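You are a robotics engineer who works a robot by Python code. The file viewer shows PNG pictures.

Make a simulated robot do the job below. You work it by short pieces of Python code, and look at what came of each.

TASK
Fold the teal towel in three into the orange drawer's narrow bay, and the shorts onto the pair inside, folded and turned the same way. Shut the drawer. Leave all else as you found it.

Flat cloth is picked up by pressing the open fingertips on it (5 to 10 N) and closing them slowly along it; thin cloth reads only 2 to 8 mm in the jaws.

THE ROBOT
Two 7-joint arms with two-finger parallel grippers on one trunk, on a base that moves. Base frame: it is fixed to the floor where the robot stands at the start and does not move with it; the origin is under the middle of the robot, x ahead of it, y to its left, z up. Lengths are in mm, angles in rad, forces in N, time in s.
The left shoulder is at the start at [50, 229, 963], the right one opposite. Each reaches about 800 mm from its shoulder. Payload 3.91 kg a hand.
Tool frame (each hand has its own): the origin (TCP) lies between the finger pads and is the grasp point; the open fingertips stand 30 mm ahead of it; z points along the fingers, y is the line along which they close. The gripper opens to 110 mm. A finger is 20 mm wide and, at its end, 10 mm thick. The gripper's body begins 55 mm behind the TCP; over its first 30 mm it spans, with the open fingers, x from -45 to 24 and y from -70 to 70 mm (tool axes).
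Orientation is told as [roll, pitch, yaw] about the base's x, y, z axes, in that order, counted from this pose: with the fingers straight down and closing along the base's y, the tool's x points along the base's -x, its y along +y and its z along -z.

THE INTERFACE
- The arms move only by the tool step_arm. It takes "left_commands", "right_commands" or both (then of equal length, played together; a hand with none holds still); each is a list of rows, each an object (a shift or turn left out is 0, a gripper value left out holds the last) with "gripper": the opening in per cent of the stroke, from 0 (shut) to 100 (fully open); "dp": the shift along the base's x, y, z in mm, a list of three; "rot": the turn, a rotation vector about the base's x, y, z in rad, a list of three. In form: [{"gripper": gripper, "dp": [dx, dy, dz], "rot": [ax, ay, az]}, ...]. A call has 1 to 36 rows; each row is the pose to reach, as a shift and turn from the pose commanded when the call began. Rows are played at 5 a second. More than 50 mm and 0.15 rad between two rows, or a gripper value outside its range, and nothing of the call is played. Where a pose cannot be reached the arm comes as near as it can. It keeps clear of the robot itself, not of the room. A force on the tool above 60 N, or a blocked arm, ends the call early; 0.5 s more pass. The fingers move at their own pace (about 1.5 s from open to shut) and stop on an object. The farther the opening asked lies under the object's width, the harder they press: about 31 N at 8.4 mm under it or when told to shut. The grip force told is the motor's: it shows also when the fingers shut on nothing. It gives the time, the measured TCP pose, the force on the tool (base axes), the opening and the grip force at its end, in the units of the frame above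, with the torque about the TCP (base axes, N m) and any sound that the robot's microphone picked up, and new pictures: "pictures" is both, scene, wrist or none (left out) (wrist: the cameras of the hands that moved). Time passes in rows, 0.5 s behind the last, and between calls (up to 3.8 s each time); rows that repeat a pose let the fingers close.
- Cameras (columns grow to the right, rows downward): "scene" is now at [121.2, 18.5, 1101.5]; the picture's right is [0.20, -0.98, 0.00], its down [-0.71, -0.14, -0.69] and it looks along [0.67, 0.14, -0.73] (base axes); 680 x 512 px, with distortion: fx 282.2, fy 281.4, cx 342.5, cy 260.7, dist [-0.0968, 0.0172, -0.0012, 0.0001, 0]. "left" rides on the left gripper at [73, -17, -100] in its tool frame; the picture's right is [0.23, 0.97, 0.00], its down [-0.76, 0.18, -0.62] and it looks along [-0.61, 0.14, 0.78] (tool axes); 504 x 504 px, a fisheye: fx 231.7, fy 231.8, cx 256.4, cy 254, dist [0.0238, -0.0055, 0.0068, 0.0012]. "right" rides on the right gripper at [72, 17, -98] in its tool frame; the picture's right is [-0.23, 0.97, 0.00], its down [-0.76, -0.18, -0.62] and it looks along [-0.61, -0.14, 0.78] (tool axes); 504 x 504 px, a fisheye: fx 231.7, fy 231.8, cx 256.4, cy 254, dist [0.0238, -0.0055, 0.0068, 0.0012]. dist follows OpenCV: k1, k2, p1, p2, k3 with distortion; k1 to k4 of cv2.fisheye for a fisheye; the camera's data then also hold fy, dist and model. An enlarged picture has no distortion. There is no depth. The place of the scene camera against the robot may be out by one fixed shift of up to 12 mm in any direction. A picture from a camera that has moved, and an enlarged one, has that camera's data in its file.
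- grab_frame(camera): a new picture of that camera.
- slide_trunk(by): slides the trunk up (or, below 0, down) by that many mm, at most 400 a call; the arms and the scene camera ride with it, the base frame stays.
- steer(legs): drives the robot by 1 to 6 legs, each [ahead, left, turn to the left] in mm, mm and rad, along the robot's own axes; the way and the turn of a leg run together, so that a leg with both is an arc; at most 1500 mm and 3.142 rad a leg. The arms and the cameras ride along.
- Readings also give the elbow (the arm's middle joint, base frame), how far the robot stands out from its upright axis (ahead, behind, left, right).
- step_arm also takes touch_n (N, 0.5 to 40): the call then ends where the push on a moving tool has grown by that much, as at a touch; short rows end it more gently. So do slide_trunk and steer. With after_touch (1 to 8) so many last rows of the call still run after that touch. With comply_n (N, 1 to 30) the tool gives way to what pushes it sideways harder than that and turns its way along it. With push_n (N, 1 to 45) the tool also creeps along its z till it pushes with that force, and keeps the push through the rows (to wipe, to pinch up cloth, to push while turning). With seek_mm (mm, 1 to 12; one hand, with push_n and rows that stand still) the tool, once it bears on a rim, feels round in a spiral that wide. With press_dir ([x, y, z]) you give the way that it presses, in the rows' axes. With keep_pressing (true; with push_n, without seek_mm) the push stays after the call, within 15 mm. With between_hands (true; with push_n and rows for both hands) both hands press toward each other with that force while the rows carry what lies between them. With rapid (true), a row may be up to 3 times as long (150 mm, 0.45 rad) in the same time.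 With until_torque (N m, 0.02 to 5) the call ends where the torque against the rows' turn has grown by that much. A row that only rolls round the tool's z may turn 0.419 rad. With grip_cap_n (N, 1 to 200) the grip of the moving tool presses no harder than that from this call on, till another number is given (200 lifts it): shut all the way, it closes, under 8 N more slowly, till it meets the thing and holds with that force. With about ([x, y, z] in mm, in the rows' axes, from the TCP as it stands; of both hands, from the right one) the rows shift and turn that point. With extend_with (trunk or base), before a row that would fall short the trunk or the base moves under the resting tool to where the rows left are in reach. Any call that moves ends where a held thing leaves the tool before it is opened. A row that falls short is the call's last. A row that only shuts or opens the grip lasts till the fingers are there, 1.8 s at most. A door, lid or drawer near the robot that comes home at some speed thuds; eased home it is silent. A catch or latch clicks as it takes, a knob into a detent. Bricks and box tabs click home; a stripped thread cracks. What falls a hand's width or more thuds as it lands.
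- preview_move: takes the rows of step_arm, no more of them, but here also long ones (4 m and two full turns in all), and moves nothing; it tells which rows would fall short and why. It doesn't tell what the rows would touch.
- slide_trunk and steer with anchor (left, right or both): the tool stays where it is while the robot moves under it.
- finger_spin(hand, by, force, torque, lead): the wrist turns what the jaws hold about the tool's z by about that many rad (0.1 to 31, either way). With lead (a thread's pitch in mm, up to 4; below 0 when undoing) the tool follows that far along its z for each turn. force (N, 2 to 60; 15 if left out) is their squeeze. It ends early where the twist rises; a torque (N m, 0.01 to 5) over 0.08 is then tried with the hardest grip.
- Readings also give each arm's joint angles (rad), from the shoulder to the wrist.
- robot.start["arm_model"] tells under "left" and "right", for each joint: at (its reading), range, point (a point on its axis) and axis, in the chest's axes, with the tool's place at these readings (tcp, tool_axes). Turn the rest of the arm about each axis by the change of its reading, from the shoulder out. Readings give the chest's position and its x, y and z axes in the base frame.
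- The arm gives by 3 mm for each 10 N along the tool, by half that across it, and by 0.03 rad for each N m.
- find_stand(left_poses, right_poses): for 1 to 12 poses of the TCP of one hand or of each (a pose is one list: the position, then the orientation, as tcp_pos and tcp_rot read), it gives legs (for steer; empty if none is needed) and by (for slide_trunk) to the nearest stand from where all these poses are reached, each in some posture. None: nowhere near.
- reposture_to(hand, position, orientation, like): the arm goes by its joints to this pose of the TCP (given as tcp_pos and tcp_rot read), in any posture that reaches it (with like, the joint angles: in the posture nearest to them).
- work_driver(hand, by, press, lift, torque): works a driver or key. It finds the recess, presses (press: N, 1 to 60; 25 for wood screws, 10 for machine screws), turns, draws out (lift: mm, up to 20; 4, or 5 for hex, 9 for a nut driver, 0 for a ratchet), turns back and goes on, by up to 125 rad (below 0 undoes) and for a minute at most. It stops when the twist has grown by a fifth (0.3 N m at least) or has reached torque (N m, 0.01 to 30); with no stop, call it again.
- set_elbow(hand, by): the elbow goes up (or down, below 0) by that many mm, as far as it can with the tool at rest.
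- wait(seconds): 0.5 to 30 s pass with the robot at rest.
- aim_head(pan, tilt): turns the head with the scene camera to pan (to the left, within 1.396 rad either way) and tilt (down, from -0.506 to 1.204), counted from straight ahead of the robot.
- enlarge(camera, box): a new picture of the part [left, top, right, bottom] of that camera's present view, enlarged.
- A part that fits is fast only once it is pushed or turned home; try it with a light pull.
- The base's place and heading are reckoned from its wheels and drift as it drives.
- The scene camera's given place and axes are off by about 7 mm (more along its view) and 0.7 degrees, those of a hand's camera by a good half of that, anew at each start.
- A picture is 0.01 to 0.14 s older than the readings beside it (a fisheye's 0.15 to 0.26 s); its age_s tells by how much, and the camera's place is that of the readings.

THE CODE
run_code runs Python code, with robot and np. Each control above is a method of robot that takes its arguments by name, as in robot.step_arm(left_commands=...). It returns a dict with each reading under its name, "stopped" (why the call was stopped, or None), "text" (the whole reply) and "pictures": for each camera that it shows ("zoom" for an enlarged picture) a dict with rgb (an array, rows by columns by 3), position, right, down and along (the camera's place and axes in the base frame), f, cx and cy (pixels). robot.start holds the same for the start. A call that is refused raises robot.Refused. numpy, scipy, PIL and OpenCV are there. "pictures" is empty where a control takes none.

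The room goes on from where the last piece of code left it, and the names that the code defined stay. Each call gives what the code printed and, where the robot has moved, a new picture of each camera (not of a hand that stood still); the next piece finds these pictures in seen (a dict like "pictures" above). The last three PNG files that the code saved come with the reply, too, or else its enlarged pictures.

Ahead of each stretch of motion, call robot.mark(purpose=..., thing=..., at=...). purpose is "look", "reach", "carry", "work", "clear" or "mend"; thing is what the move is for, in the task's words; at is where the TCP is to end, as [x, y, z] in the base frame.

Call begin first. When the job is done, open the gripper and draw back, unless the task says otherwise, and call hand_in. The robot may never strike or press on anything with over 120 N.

Request:
begin()

```text
The code runs in /workdir/runs/start0.
t: 0.0
left_tcp_pos: [458.8, 350.2, 815.7]
left_tcp_rot: [0.0, -0.002, 0.009]
left_contact_force: [0.0, 0.0, 0.0]
left_ft_torque: [0.0, 0.0, 0.0]
left_finger_gap: 110.0
left_grip_force: 0.2
left_joint angles: [1.492, 1.121, -1.337, 1.719, -1.581, 1.737, -2.538]
left_elbow: [203.0, 499.9, 955.8]
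right_tcp_pos: [412.3, -62.3, 861.6]
right_tcp_rot: [-0.002, -0.003, 0.005]
right_contact_force: [0.0, 0.0, 0.0]
right_ft_torque: [0.0, 0.0, 0.0]
right_finger_gap: 110.0
right_grip_force: 0.0
right_joint angles: [1.719, 0.459, -1.463, 1.81, -1.403, 1.707, -1.777]
right_elbow: [333.0, -349.0, 1008.0]
trunk travel left (down, up): [-183.0, 320.0]
robot x, y, heading: [-1.3, 0.9, -0.006]
stands out: [510.0, 300.0, 560.0, 410.0]
chest position: [-0.0, -0.1, 963.3]
chest axes: [[1.0, 0.0, 0.0], [0.0, 1.0, 0.0], [0.0, 0.0, 1.0]]
head pan, tilt: [0.199, 0.815]
at 0 s; pictures: scene, right, left
```

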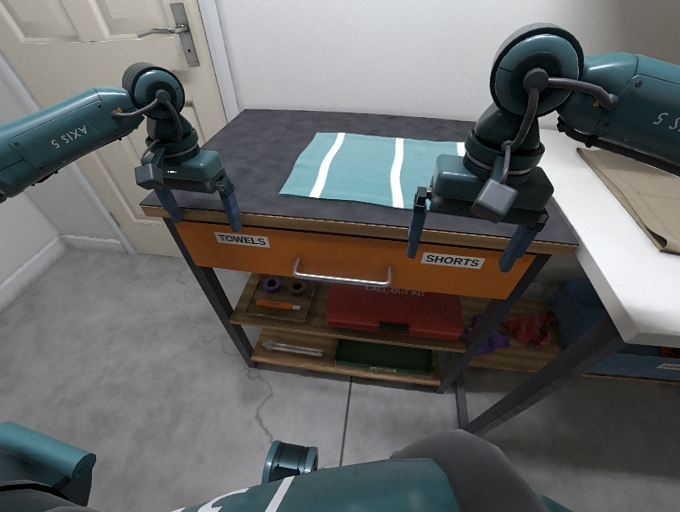

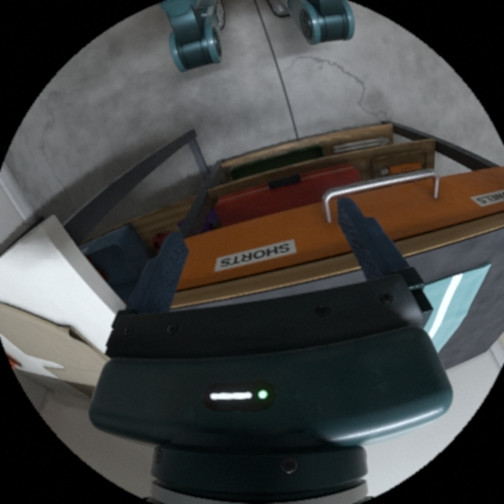

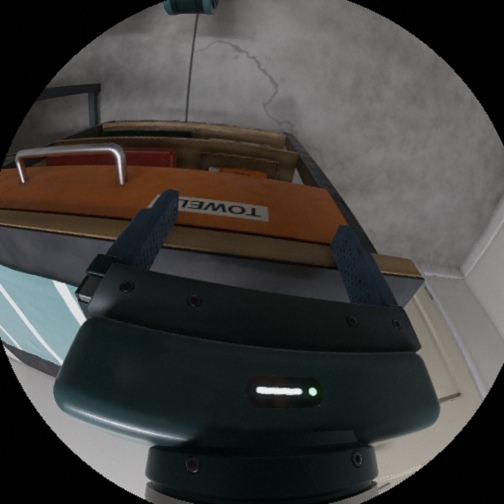

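```python
import cv2, json
from PIL import Image
print(robot.start.keys())
for k,v in robot.start['pictures'].items():
    print(k, {a:(b if a!='rgb' else b.shape) for a,b in v.items()})
print(robot.start['arm_model'])
print([m for m in dir(robot) if not m.startswith('_')])
r=robot.enlarge(camera='scene',box=[130,90,600,440])
print(r['text'])
print({a:(b if a!='rgb' else b.shape) for a,b in r['pictures']['zoom'].items()})
```

```text
dict_keys(['stopped', 'text', 't', 'left_tcp_pos', 'left_tcp_rot', 'left_contact_force', 'left_ft_torque', 'left_finger_gap', 'left_grip_force', 'left_joint angles', 'left_elbow', 'right_tcp_pos', 'right_tcp_rot', 'right_contact_force', 'right_ft_torque', 'right_finger_gap', 'right_grip_force', 'right_joint angles', 'right_elbow', 'trunk travel left (down, up)', 'robot x, y, heading', 'stands out', 'chest position', 'chest axes', 'head pan, tilt', 'pictures', 'arm_model'])
scene {'position': array([ 121.2,   18.5, 1101.5]), 'right': array([ 0.198 , -0.9802,  0.    ]), 'down': array([-0.7132, -0.1441, -0.686 ]), 'along': array([ 0.6725,  0.1358, -0.7276]), 'f': 282.2, 'cx': 342.5, 'cy': 260.7, 'fy': 281.4, 'dist': array([-0.0968,  0.0172, -0.0012,  0.0001,  0.    ]), 'model': 'radial', 'age_s': 0.034, 'rgb': (512, 680, 3)}
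right {'position': array([340.1, -45.5, 960.1]), 'right': array([ 0.2221,  0.975 , -0.0025]), 'down': array([ 0.761 , -0.1717,  0.6257]), 'along': array([ 0.6097, -0.1408, -0.7801]), 'f': 231.7, 'cx': 256.4, 'cy': 254.0, 'fy': 231.8, 'dist': array([ 0.0238, -0.0055,  0.0068,  0.0012]), 'model': 'fisheye', 'age_s': 0.211, 'rgb': (504, 504, 3)}
left {'position': array([385.1, 333.5, 916.8]), 'right': array([-2.355e-01,  9.719e-01, -9.000e-04]), 'down': array([0.7598, 0.1847, 0.6234]), 'along': array([ 0.606 ,  0.1461, -0.782 ]), 'f': 231.7, 'cx': 256.4, 'cy': 254.0, 'fy': 231.8, 'dist': array([ 0.0238, -0.0055,  0.0068,  0.0012]), 'model': 'fisheye', 'age_s': 0.231, 'rgb': (504, 504, 3)}
{'left': {'at': [1.49278, 1.1198, -1.33622, 1.71985, -1.58074, 1.7373, -2.53841], 'range': [[-1.15192, 2.96706], [-0.40143, 2.56563], [-2.56563, 2.56563], [0.03491, 2.51327], [-2.86234, 2.86234], [-2.00713, 2.00713], [-3.00197, 3.00197]], 'point': [[50.0, 164.6, 0.0], [50.0, 229.0, 0.0], [90.4, 312.7, -3.2], [202.5, 499.5, -7.3], [292.2, 463.0, 8.5], [458.7, 350.2, 42.5], [458.8, 350.2, -12.5]], 'axis': [[0.0, -1.0, 0.0], [0.078, 0.0, 0.997], [-0.4346, -0.9, 0.034], [0.1327, -0.1013, -0.986], [-0.8164, 0.5529, -0.1667], [0.5607, 0.828, 0.0004], [-0.0011, 0.0002, 1.0]], 'slides': [False, False, False, False, False, False, False], 'tcp': [458.9, 350.1, -147.5], 'tool_axes': [[-1.0, -0.008, -0.0011], [-0.008, 1.0, -0.0002], [0.0011, -0.0002, -1.0]]}, 'right': {'at': [1.71915, 0.45972, -1.46346, 1.81078, -1.4029, 1.7078, -1.77709], 'range': [[-1.15192, 2.96706], [-0.40143, 2.56563], [-2.56563, 2.56563], [0.03491, 2.51327], [-2.86234, 2.86234], [-2.00713, 2.00713], [-3.00197, 3.00197]], 'point': [[50.0, -164.6, 0.0], [50.0, -229.0, 0.0], [132.4, -270.3, 12.3], [333.2, -348.7, 44.5], [371.4, -259.9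, 60.8], [411.7, -61.8, 88.3], [411.9, -62.0, 33.3]], 'axis': [[0.0, -1.0, 0.0], [0.1478, 0.0, -0.989], [0.8863, -0.4437, 0.1324], [-0.194, -0.096, 0.9763], [0.1978, 0.9709, 0.1348], [-0.9798, 0.2001, -0.0037], [0.0033, -0.0025, -1.0]], 'slides': [False, False, False, False, False, False, False], 'tcp': [412.3, -62.3, -101.7], 'tool_axes': [[-1.0, -0.0049, -0.0033], [-0.0049, 1.0, -0.0025], [0.0033, -0.0025, -1.0]]}}
['Refused', 'start']
1.30 times; it has an f, cx and cy of its own
{'position': array([ 121.2,   18.5, 1101.5]), 'right': array([ 0.198 , -0.9802,  0.    ]), 'down': array([-0.7132, -0.1441, -0.686 ]), 'along': array([ 0.6725,  0.1358, -0.7276]), 'f': 366.4, 'cx': 303.9, 'cy': 248.5, 'age_s': 0.034, 'rgb': (513, 680, 3)}
at 0 s; pictures: 002_zoom.png
```

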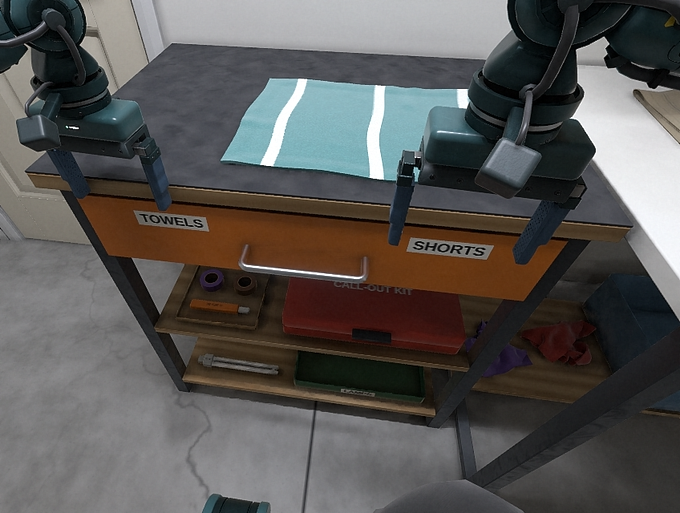

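```python
from scipy.spatial.transform import Rotation as Rot
S0=robot.start['pictures']
def ray(p,u,v):
    pts=np.array([[[u,v]]],float)
    K=np.array([[p['f'],0,p['cx']],[0,p.get('fy',p['f']),p['cy']],[0,0,1]])
    m=p.get('model')
    if m=='fisheye':
        xd=(u-p['cx'])/p['f']; yd=(v-p['cy'])/p.get('fy',p['f']); td=np.hypot(xd,yd); t=td; k=p['dist']
        for i in range(20):
            t=t-(t*(1+k[0]*t**2+k[1]*t**4+k[2]*t**6+k[3]*t**8)-td)/(1+3*k[0]*t**2+5*k[1]*t**4+7*k[2]*t**6+9*k[3]*t**8)
        d=np.array([np.sin(t)*xd/max(td,1e-9),np.sin(t)*yd/max(td,1e-9),np.cos(t)])
    elif m=='radial':
        q=cv2.undistortPointsIter(pts,K,np.array(p['dist']),None,None,(3,100,1e-9))[0,0]; d=np.array([q[0],q[1],1])
    else:
        d=np.array([(u-p['cx'])/p['f'],(v-p['cy'])/p['f'],1])
    w=d[0]*np.array(p['right'])+d[1]*np.array(p['down'])+d[2]*np.array(p['along'])
    return np.array(p['position'],float),w/np.linalg.norm(w)
def onz(p,u,v,z):
    o,d=ray(p,u,v); return o+d*(z-o[2])/d[2]
def tri(*obs):
    A=np.zeros((3,3));b=np.zeros(3);rs=[]
    for p,u,v in obs:
        o,d=ray(p,u,v);M=np.eye(3)-np.outer(d,d);A+=M;b+=M@o;rs.append((o,M))
    x=np.linalg.solve(A,b)
    return x.round(1),[round(float(np.linalg.norm(M@(x-o))),1) for o,M in rs]
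def proj(p,X):
    X=np.atleast_2d(np.array(X,float))-np.array(p['position'])
    c=np.stack([X@np.array(p['right']),X@np.array(p['down']),X@np.array(p['along'])],1)
    m=p.get('model'); fy=p.get('fy',p['f'])
    if m=='fisheye':
        r=np.hypot(c[:,0],c[:,1]);t=np.arctan2(r,c[:,2]);k=p['dist']
        td=t*(1+k[0]*t**2+k[1]*t**4+k[2]*t**6+k[3]*t**8)
        x=c[:,0]/np.maximum(r,1e-9)*td;y=c[:,1]/np.maximum(r,1e-9)*td
    else:
        x=c[:,0]/c[:,2];y=c[:,1]/c[:,2]
        if m=='radial':
            k1,k2,p1,p2,k3=p['dist'];r2=x*x+y*y;s=1+k1*r2+k2*r2**2+k3*r2**3
            x,y=x*s+2*p1*x*y+p2*(r2+2*x*x),y*s+p1*(r2+2*y*y)+2*p2*x*y
    return np.stack([x*p['f']+p['cx'],y*fy+p['cy']],1)
def save(a,name,scale=1):
    im=Image.fromarray(np.asarray(a).astype(np.uint8))
    if scale!=1: im=im.resize((int(im.width*scale),int(im.height*scale)),Image.LANCZOS)
    im.save(name)
np.set_printoptions(precision=3,suppress=True)
robot.mark(purpose='look',thing='shorts',at=[412,-62,862])
r=robot.aim_head(pan=-0.6,tilt=0.7)
print(r['text']); S1=r['pictures']['scene']
```

```text
t: 1.5
left_tcp_pos: [458.8, 350.2, 815.7]
left_tcp_rot: [0.0, -0.002, 0.009]
left_contact_force: [0.0, -0.1, -0.1]
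left_ft_torque: [0.01, 0.01, 0.0]
left_finger_gap: 110.0
left_grip_force: 0.1
left_joint angles: [1.492, 1.121, -1.337, 1.719, -1.581, 1.737, -2.538]
left_elbow: [203.0, 499.9, 955.8]
right_tcp_pos: [412.3, -62.3, 861.6]
right_tcp_rot: [-0.002, -0.003, 0.005]
right_contact_force: [0.0, -0.1, -0.1]
right_ft_torque: [0.01, 0.0, 0.0]
right_finger_gap: 110.0
right_grip_force: 0.0
right_joint angles: [1.719, 0.459, -1.463, 1.812, -1.403, 1.707, -1.777]
right_elbow: [333.0, -349.0, 1008.0]
trunk travel left (down, up): [-183.0, 320.0]
robot x, y, heading: [-1.3, 0.9, -0.006]
stands out: [510.0, 300.0, 560.0, 410.0]
chest position: [-0.0, -0.1, 963.3]
chest axes: [[1.0, 0.0, 0.0], [0.0, 1.0, 0.0], [0.0, 0.0, 1.0]]
head pan, tilt: [-0.599, 0.698]
at 2 s; pictures: scene
```

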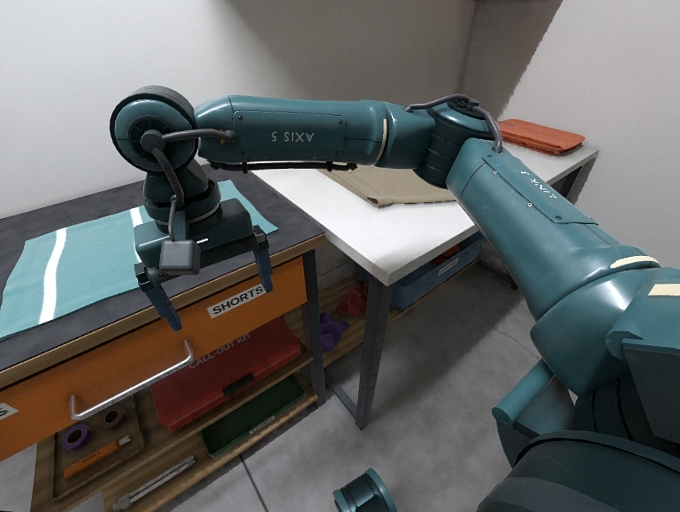

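```python
save(S0['scene']['rgb'][90:330,120:620],'a.png',3)
save(S0['left']['rgb'][80:400,0:504],'b.png',3)
save(S0['right']['rgb'][80:400,0:504],'c.png',3)
```

```text
at 2 s; pictures: a.png, b.png, c.png
```

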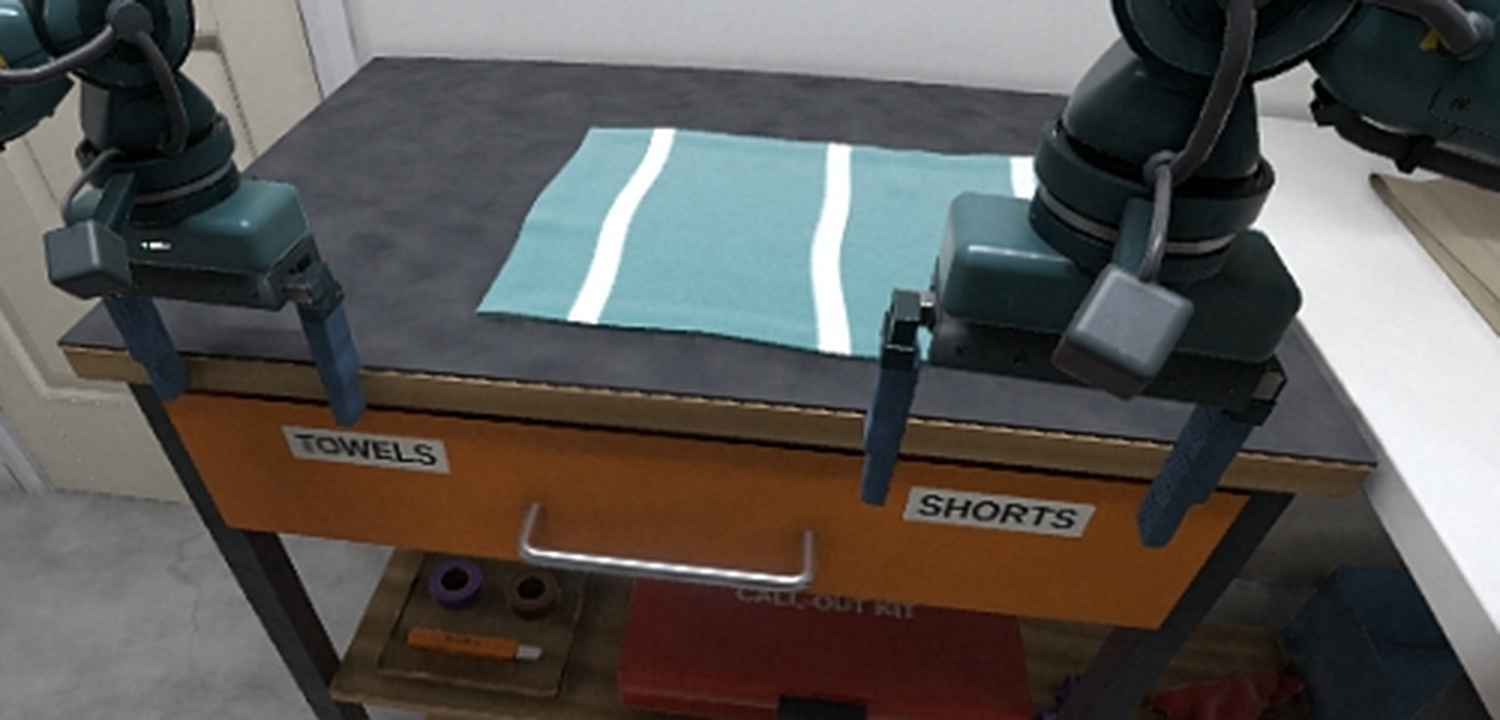

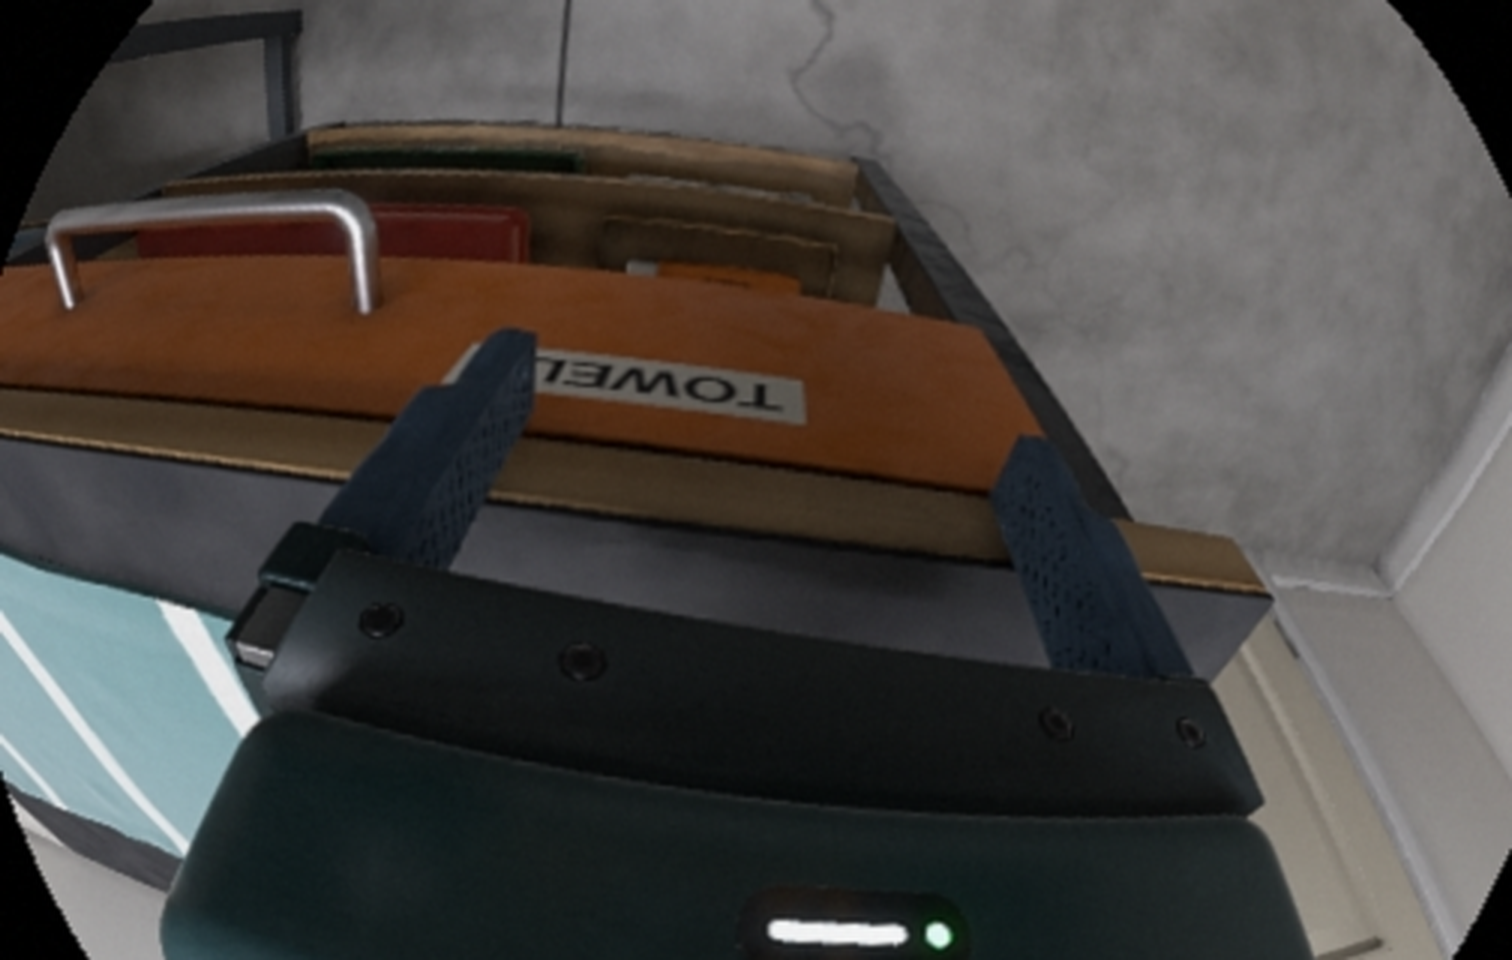

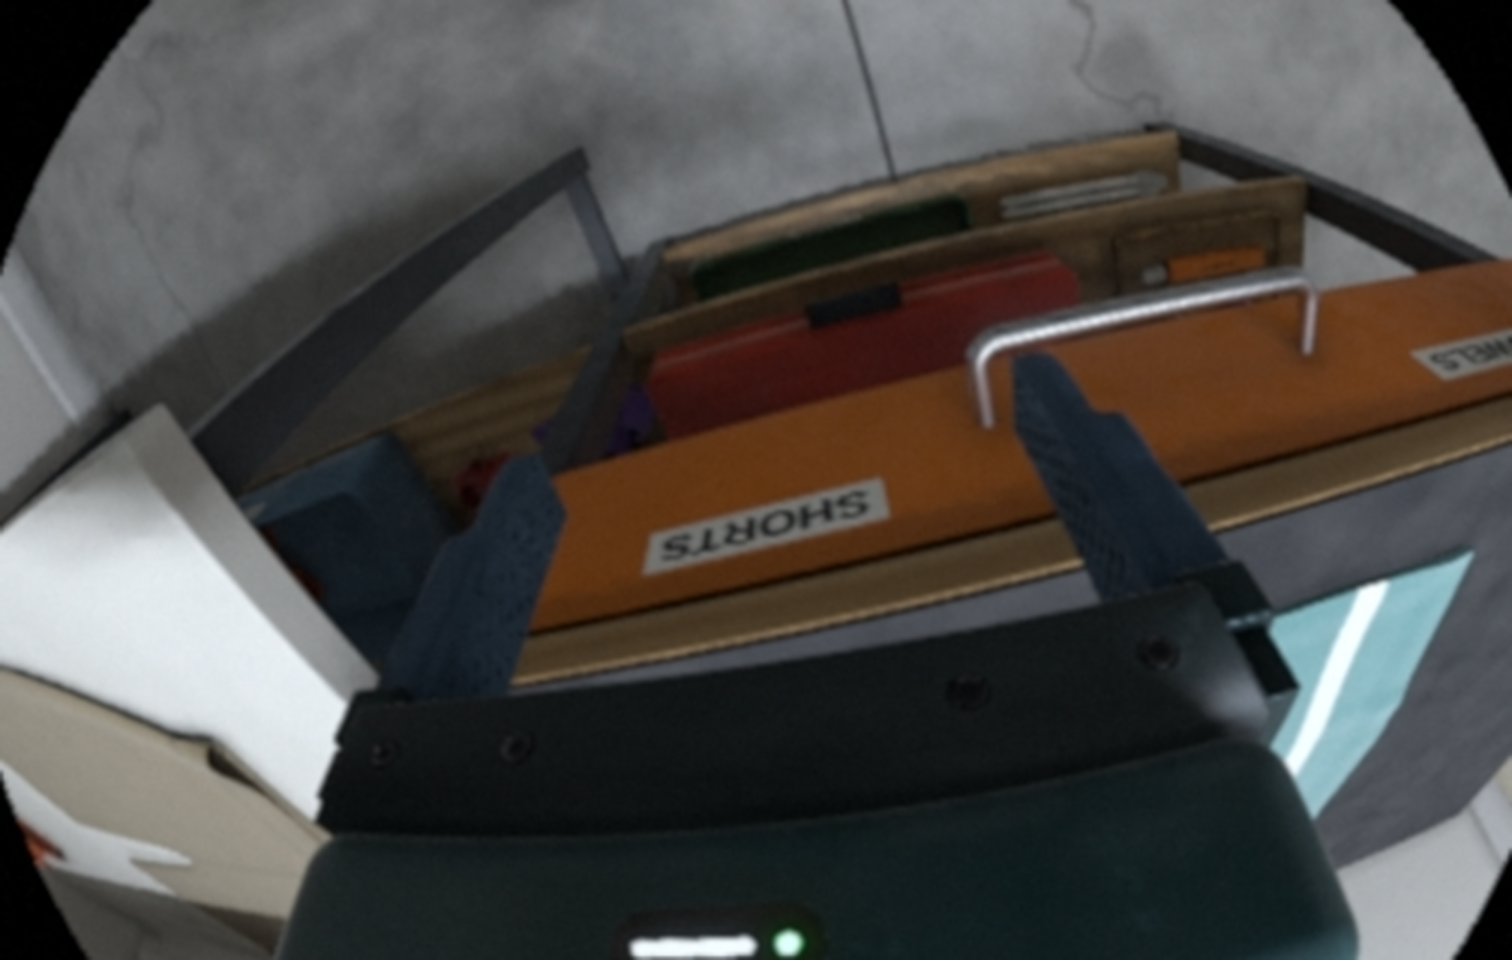

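```python
sc=lambda x,y:(S0['scene'],120+x/3-.33,90+y/3-.33)
lc=lambda x,y:(S0['left'],x/3-.33,80+y/3-.33)
rc=lambda x,y:(S0['right'],x/3-.33,80+y/3-.33)
print('handle left foot',tri(sc(536,507),lc(366,310),rc(1308,352)))
print('handle right foot',tri(sc(808,535),lc(72,305),rc(988,425)))
print('handle left bend',tri(sc(526,552),lc(355,205),rc(1305,278)))
print('handle right bend',tri(sc(803,580),lc(58,225),rc(982,345)))
print('bench FL top',tri(sc(59,344),lc(1273,596)))
print('towel near left',tri(sc(476,312),rc(1474,551)))
print('stripe near',tri(sc(583,321),rc(1376,582),lc(178,606)))
print('shorts label TL',tri(sc(911,486),rc(889,517)))
print('shorts label TR',tri(sc(1096,505),rc(643,574)))
print('shorts label BR',tri(sc(1081,537),rc(650,534)))
print('towel label TL',tri(sc(283,426),lc(806,423)))
print('drawer BL',tri(sc(228,526),lc(980,329)))
print('white corner',tri((S1,388,273),rc(128,428)))
```

```text
handle left foot (array([503.7, 195.3, 679.7]), [7.0, 2.3, 7.0])
handle right foot (array([517.4,  10.3, 679.1]), [10.4, 1.3, 9.9])
handle left bend (array([463.2, 189.3, 676.7]), [5.7, 3.3, 6.3])
handle right bend (array([476.5,  10.3, 678. ]), [9.9, 1.7, 9.5])
bench FL top (array([457.2, 477.4, 812.6]), [3.9, 3.9])
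towel near left (array([543.4, 227.3, 805.6]), [1.3, 1.3])
stripe near (array([558.7, 169.5, 796.3]), [7.0, 5.7, 2.9])
shorts label TL (array([488.3, -44.3, 767.1]), [9.2, 9.2])
shorts label TR (array([ 580. , -186.3,  678.2]), [11.8, 11.8])
shorts label BR (array([ 567.4, -181. ,  657.9]), [12.1, 12.1])
towel label TL (array([496.2, 369.9, 722.5]), [3.4, 3.4])
drawer BL (array([485. , 456.5, 613.1]), [4.7, 4.7])
white corner (array([ 378.3, -338.1,  766.8]), [0.8, 0.8])
at 2 s; pictures: none, as the robot has not moved
```

```python
print('handle left foot',tri(lc(366,310),rc(1308,352)))
print('handle right foot',tri(lc(72,305),rc(988,425)))
print('handle left bend',tri(lc(355,205),rc(1305,278)))
print('handle right bend',tri(lc(58,225),rc(982,345)))
print('stripe near',tri(rc(1376,582),lc(178,606)))
def Rtool(rot):
    return Rot.from_euler('xyz',rot).as_matrix()@np.diag([-1,1,-1.])
for h in ('left','right'):
    P=np.array(robot.start[h+'_tcp_pos']);R=Rtool(robot.start[h+'_tcp_rot'])
    for s in (1,-1):
        X=P+R@np.array([0,s*60,30])
        print(h,s,X,(proj(S0['scene'],X)[0]-[120,90]+.33)*3, proj(S1,X),(proj(S0[h],X)[0]-[0,80]+.33)*3)
im=S0['scene']['rgb']
save(im[170:250,150:260],'a.png',8)
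save(im[210:290,390:550],'b.png',8)
save(S1['rgb'][230:440,50:330],'c.png',4)
```

```text
handle left foot (array([503.4, 199. , 683.9]), [3.0, 3.0])
handle right foot (array([517.1,  17.9, 684.7]), [2.6, 2.6])
handle left bend (array([463. , 192.8, 679.9]), [3.5, 3.5])
handle right bend (array([476.4,  18.1, 682.9]), [2.3, 2.3])
stripe near (array([557. , 174.9, 797.9]), [0.0, 0.0])
left 1 [458.32  410.198 785.7  ] [161.001 384.65 ] [[-553.617  620.955]] [1012.637  472.598]
left -1 [459.4   290.203 785.7  ] [332.593 405.851] [[-78.552 426.511]] [496.241 369.632]
right 1 [412.091  -2.36  831.48 ] [837.563 471.52 ] [[175.62  319.598]] [1044.868  367.167]
right -1 [ 412.69  -122.359  831.72 ] [1101.458  507.246] [[262.056 282.918]] [519.351 471.982]
at 2 s; pictures: a.png, b.png, c.png
```

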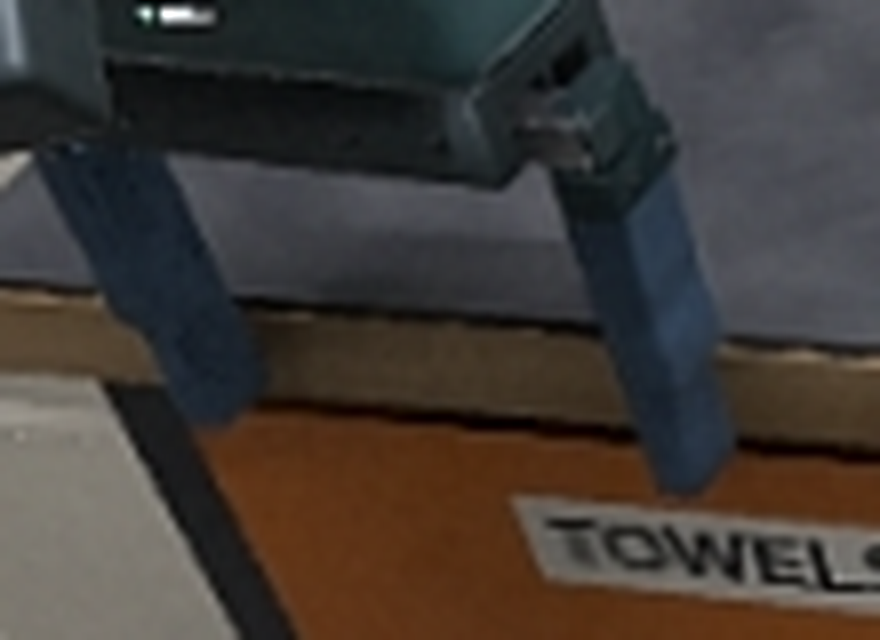

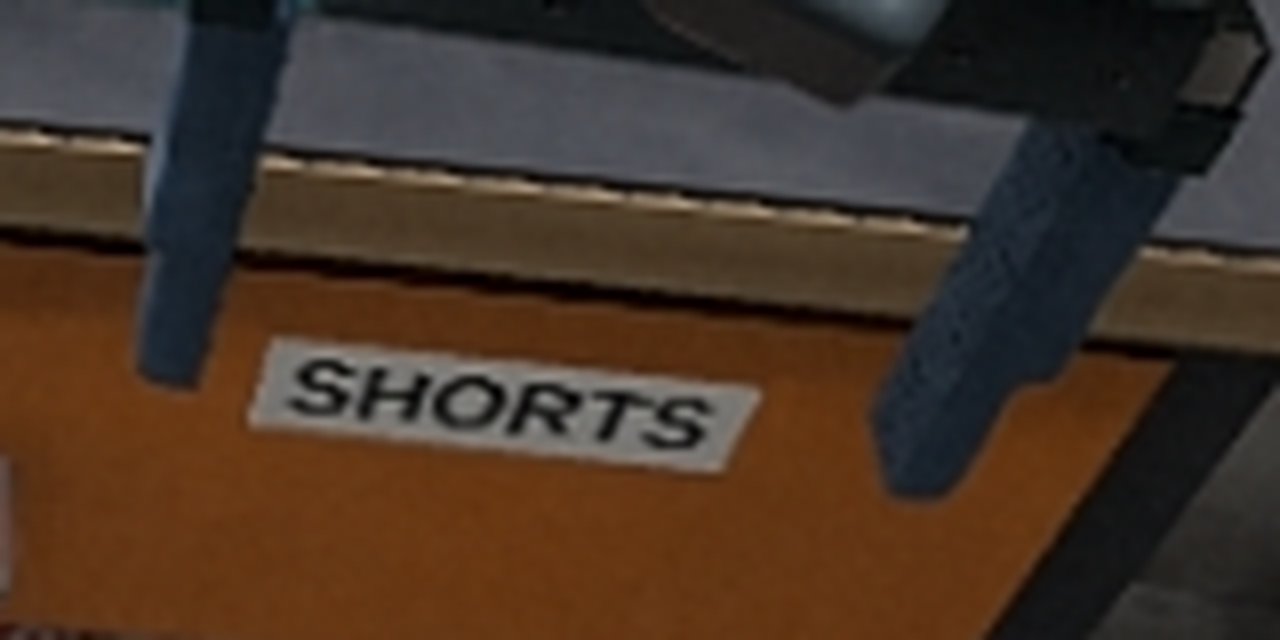

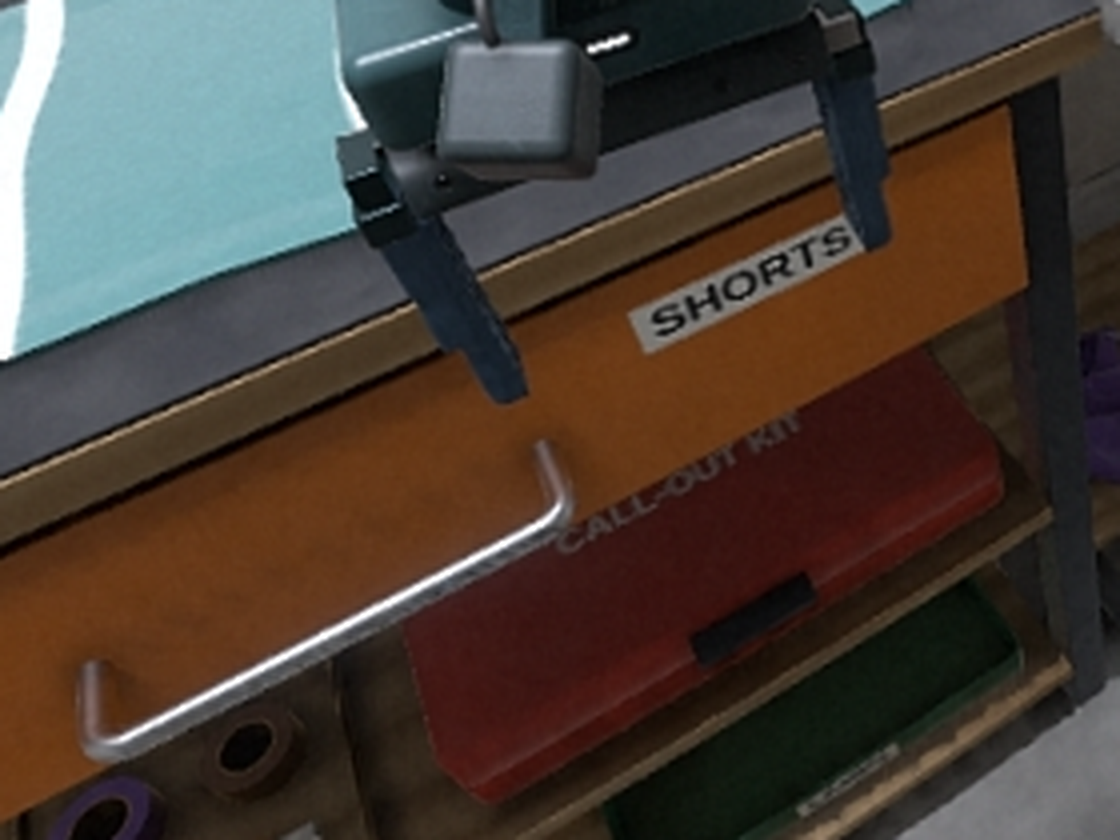

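```python
from scipy.optimize import least_squares
def corr(p,par):
    # par: base shift(3), cam-frame shift(3), cam-frame rot(3)
    q=dict(p); M=np.stack([p['right'],p['down'],p['along']],1)
    q['position']=np.array(p['position'])+par[:3]+M@par[3:6]
    M2=M@Rot.from_rotvec(par[6:9]).as_matrix()
    q['right'],q['down'],q['along']=M2[:,0],M2[:,1],M2[:,2]
    return q
def tipX(h,s,dx):
    P=np.array(robot.start[h+'_tcp_pos']);R=Rtool(robot.start[h+'_tcp_rot'])
    return P+R@np.array([dx,s*60,30])
known=[('scene',S0['scene'],tipX('left',1,9),(150+208/8-.44,170+429/8-.44)),
('scene',S0['scene'],tipX('left',-1,9),(150+680/8-.44,170+495/8-.44)),
('scene',S0['scene'],tipX('right',1,9),(390+168/8-.44,210+383/8-.44)),
('scene',S0['scene'],tipX('right',-1,9),(390+917/8-.44,210+497/8-.44)),
('scene',S1,tipX('right',1,9),(50+512/4-.38,230+400/4-.38)),
('scene',S1,tipX('right',-1,9),(50+879/4-.38,230+247/4-.38)),
('left',S0['left'],tipX('left',1,9),lc(1033,436)[1:]),
('left',S0['left'],tipX('left',-1,9),lc(518,330)[1:]),
('right',S0['right'],tipX('right',1,9),rc(1033,354)[1:]),
('right',S0['right'],tipX('right',-1,9),rc(527,455)[1:]),
]
s1=lambda x,y:(S1,50+x/4-.38,230+y/4-.38)
pts={'hlf':[('scene',)+sc(536,507),('left',)+lc(366,310),('right',)+rc(1308,352),('scene',)+s1(95,666)],
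'hrf':[('scene',)+sc(808,535),('left',)+lc(72,305),('right',)+rc(988,425),('scene',)+s1(543,445)],
'hlb':[('scene',)+sc(526,552),('left',)+lc(355,205),('right',)+rc(1305,278),('scene',)+s1(95,748)],
'hrb':[('scene',)+sc(803,580),('left',)+lc(58,225),('right',)+rc(982,345),('scene',)+s1(563,512)],
'FL':[('scene',)+sc(59,344),('left',)+lc(1273,596)],
'tnl':[('scene',)+sc(476,312),('right',)+rc(1474,551)],
'stripe':[('scene',)+sc(583,321),('right',)+rc(1376,582),('left',)+lc(178,606)],
'sTL':[('scene',)+sc(911,486),('right',)+rc(889,517),('scene',)+s1(627,313)],
'sTR':[('scene',)+sc(1096,505),('right',)+rc(643,574)],
'sBR':[('scene',)+sc(1081,537),('right',)+rc(650,534)],
'sBL':[('scene',)+sc(903,519),('right',)+rc(881,478),('scene',)+s1(645,353)],
'tTL':[('scene',)+sc(283,426),('left',)+lc(806,423)],
'dBL':[('scene',)+sc(228,526),('left',)+lc(980,329)],
'white':[('scene',S1,388,273),('right',)+rc(128,428)]}
names=list(pts)
x0=np.concatenate([np.zeros(27)]+[tri(*[o[1:] for o in pts[n]])[0] for n in names])
sig=np.array([7,7,7,4,4,6,.008,.008,.008]+[2,2,2,2,2,3,.005,.005,.005]*2)
def res(x):
    par={'scene':x[:9],'left':x[9:18],'right':x[18:27]};r=[x[:27]/sig]
    for c,p,X,uv in known: r.append((proj(corr(p,par[c]),X)[0]-uv)/(1.0 if c=='scene' else 3))
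    for i,n in enumerate(names):
        for c,p,u,v in pts[n]: r.append((proj(corr(p,par[c]),x[27+3*i:30+3*i])[0]-(u,v))/0.7)
    return np.concatenate(r)
o=least_squares(res,x0);x=o.x
print(x[:27].reshape(3,9)); print(res(x)[27:].round(1))
for i,n in enumerate(names): print(n,x[27+3*i:30+3*i].round(1))
PAR={'scene':x[:9].copy(),'left':x[9:18].copy(),'right':x[18:27].copy()}
C0=corr(S0['scene'],PAR['scene']);C1=corr(S1,PAR['scene'])
```

```text
[[-4.929  4.872 -0.325 -5.395 -5.793 15.985  0.012 -0.007 -0.011]
 [ 0.595 -1.467  0.588 -1.567  0.547 -0.706 -0.002 -0.002  0.001]
 [-1.739 -0.089  2.559 -0.479  0.293 -6.85   0.004  0.001 -0.004]]
[-0.5 -0.2 -0.4 -0.3  0.6 -0.1 -0.4 -0.7  0.8 -0.8 -0.5 -0.5  0.8  0.
 -0.5 -0.4 -0.2 -1.3 -0.6 -1.2  0.7 -0.3  0.2 -0.4 -1.  -0.5 -1.2 -0.7
  0.6 -0.6  0.3  0.1 -0.2 -1.  -0.4 -0.4 -0.6  0.1 -0.1  0.5  1.9  0.3
  1.9  0.7  0.   0.7 -0.2  0.  -0.1  0.6 -0.4  0.2  0.1  0.1  0.1  0.
  0.  -0.  -0.  -0.  -1.2  0.5 -0.5  0.8 -0.2 -0.2 -0.2 -0.   0.2 -0.2
  0.3 -0.4  0.3  0.   0.3 -0.   0.2  0.   0.2 -0.  -0.3 -0.6  0.1 -0.3
  0.6  0.  -0.3  0.3 -0.1  0.2 -0.4  0.2 -0.2  0.1 -0.1  1.8 -0.5  1.1]
hlf [498.6 199.8 690.4]
hrf [514.2  19.6 688.5]
hlb [458.6 195.2 689.4]
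hrb [474.1  19.4 687.2]
FL [468.7 498.6 802. ]
tnl [548.  243.8 805.1]
stripe [551.9 177.1 804. ]
sTL [521.4 -36.  736.7]
sTR [ 534.3 -151.5  732.2]
sBR [ 532.9 -151.6  704.5]
sBL [518.4 -36.  711.7]
tTL [483.4 364.2 744. ]
dBL [476.6 447.2 636.8]
white [ 370.1 -311.4  794.3]
at 2 s; pictures: none, as the robot has not moved
```

```python
def ortho(p,z,xr,yr,res=1.0,grid=50,name=None,frame=None):
    # top view: up = +x, left = +y
    xs=np.arange(xr[1],xr[0],-res);ys=np.arange(yr[1],yr[0],-res)
    X,Y=np.meshgrid(xs,ys,indexing='ij')
    P=np.stack([X.ravel(),Y.ravel(),np.full(X.size,z)],1)
    if frame is not None:
        ox,oy,a=frame; c,s=np.cos(a),np.sin(a)
        P=np.stack([ox+c*P[:,0]-s*P[:,1],oy+s*P[:,0]+c*P[:,1],P[:,2]],1)
    uv=proj(p,P).astype(np.float32)
    c=(P-p['position'])@p['along']; nr=np.linalg.norm(P-p['position'],axis=1)
    uv[c/nr<(0.3 if p.get('model')!='fisheye' else 0.2)]=-10
    im=cv2.remap(np.ascontiguousarray(p['rgb']),uv[:,0].reshape(X.shape),uv[:,1].reshape(X.shape),cv2.INTER_CUBIC)
    if grid:
        ov=im.copy()
        for gx in np.arange(np.ceil(xr[0]/grid)*grid,xr[1],grid):
            r_=int((xr[1]-gx)/res);cv2.line(ov,(0,r_),(im.shape[1],r_),(255,255,0),1)
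        for gy in np.arange(np.ceil(yr[0]/grid)*grid,yr[1],grid):
            c_=int((yr[1]-gy)/res);cv2.line(ov,(c_,0),(c_,im.shape[0]),(255,255,0),1)
        im=cv2.addWeighted(im,.75,ov,.25,0)
        for gx in np.arange(np.ceil(xr[0]/grid)*grid,xr[1],grid):
            cv2.putText(im,str(int(gx)),(2,int((xr[1]-gx)/res)-2),0,.4,(255,0,0),1)
        for gy in np.arange(np.ceil(yr[0]/grid)*grid,yr[1],grid):
            cv2.putText(im,str(int(gy)),(int((yr[1]-gy)/res)+2,12),0,.4,(255,0,0),1)
    if name: save(im,name)
    return im
ortho(C0,803,(300,1150),(-700,550),1.0,name='a.png')
ortho(C1,803,(200,1150),(-1200,300),1.1,name='b.png');
```

```text
at 2 s; pictures: a.png, b.png
```

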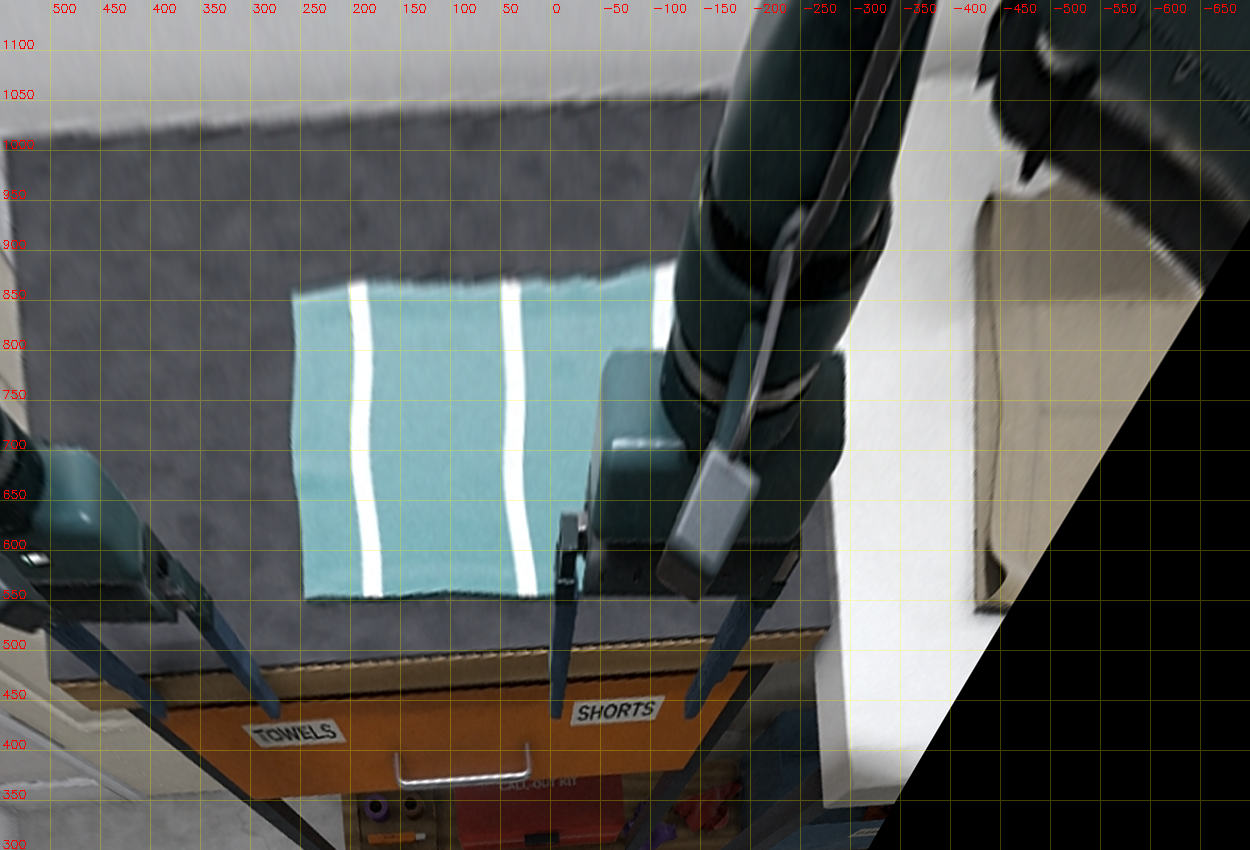

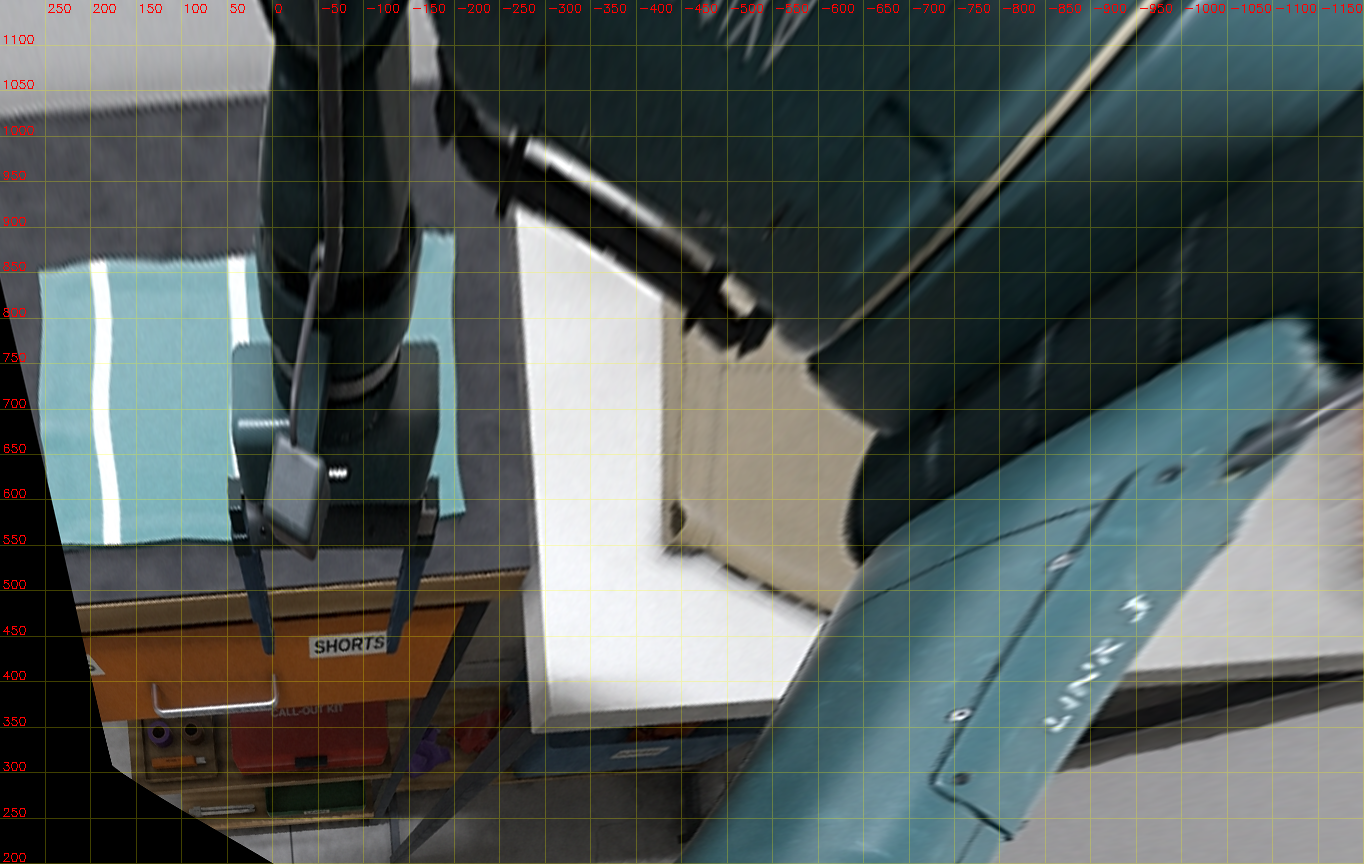

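```python
CR0=corr(S0['right'],PAR['right']);CL0=corr(S0['left'],PAR['left'])
r=robot.enlarge(camera='right',box=[140,0,380,150]); Z=r['pictures']['zoom']
save(Z['rgb'],'a.png',1.5)
ortho(C0,60,(-100,700),(-500,600),1.2,name='b.png')
ortho(CR0,60,(-300,700),(-600,600),1.2,name='c.png')
def pose(p,rot=(0,0,0)): return list(map(float,p))+list(map(float,rot))
print(robot.find_stand(left_poses=[pose([800,230,833]),pose([800,-40,833])],right_poses=[pose([610,230,833]),pose([610,-40,833])])['text'])
print(robot.find_stand(left_poses=[pose([800,230,833]),pose([800,-40,833]),pose([820,-190,833])],right_poses=[pose([610,230,833]),pose([610,-190,833])])['text'])
```

```text
legs: None
by: None
legs: None
by: None
at 2 s; pictures: scene, a.png, b.png, c.png
```

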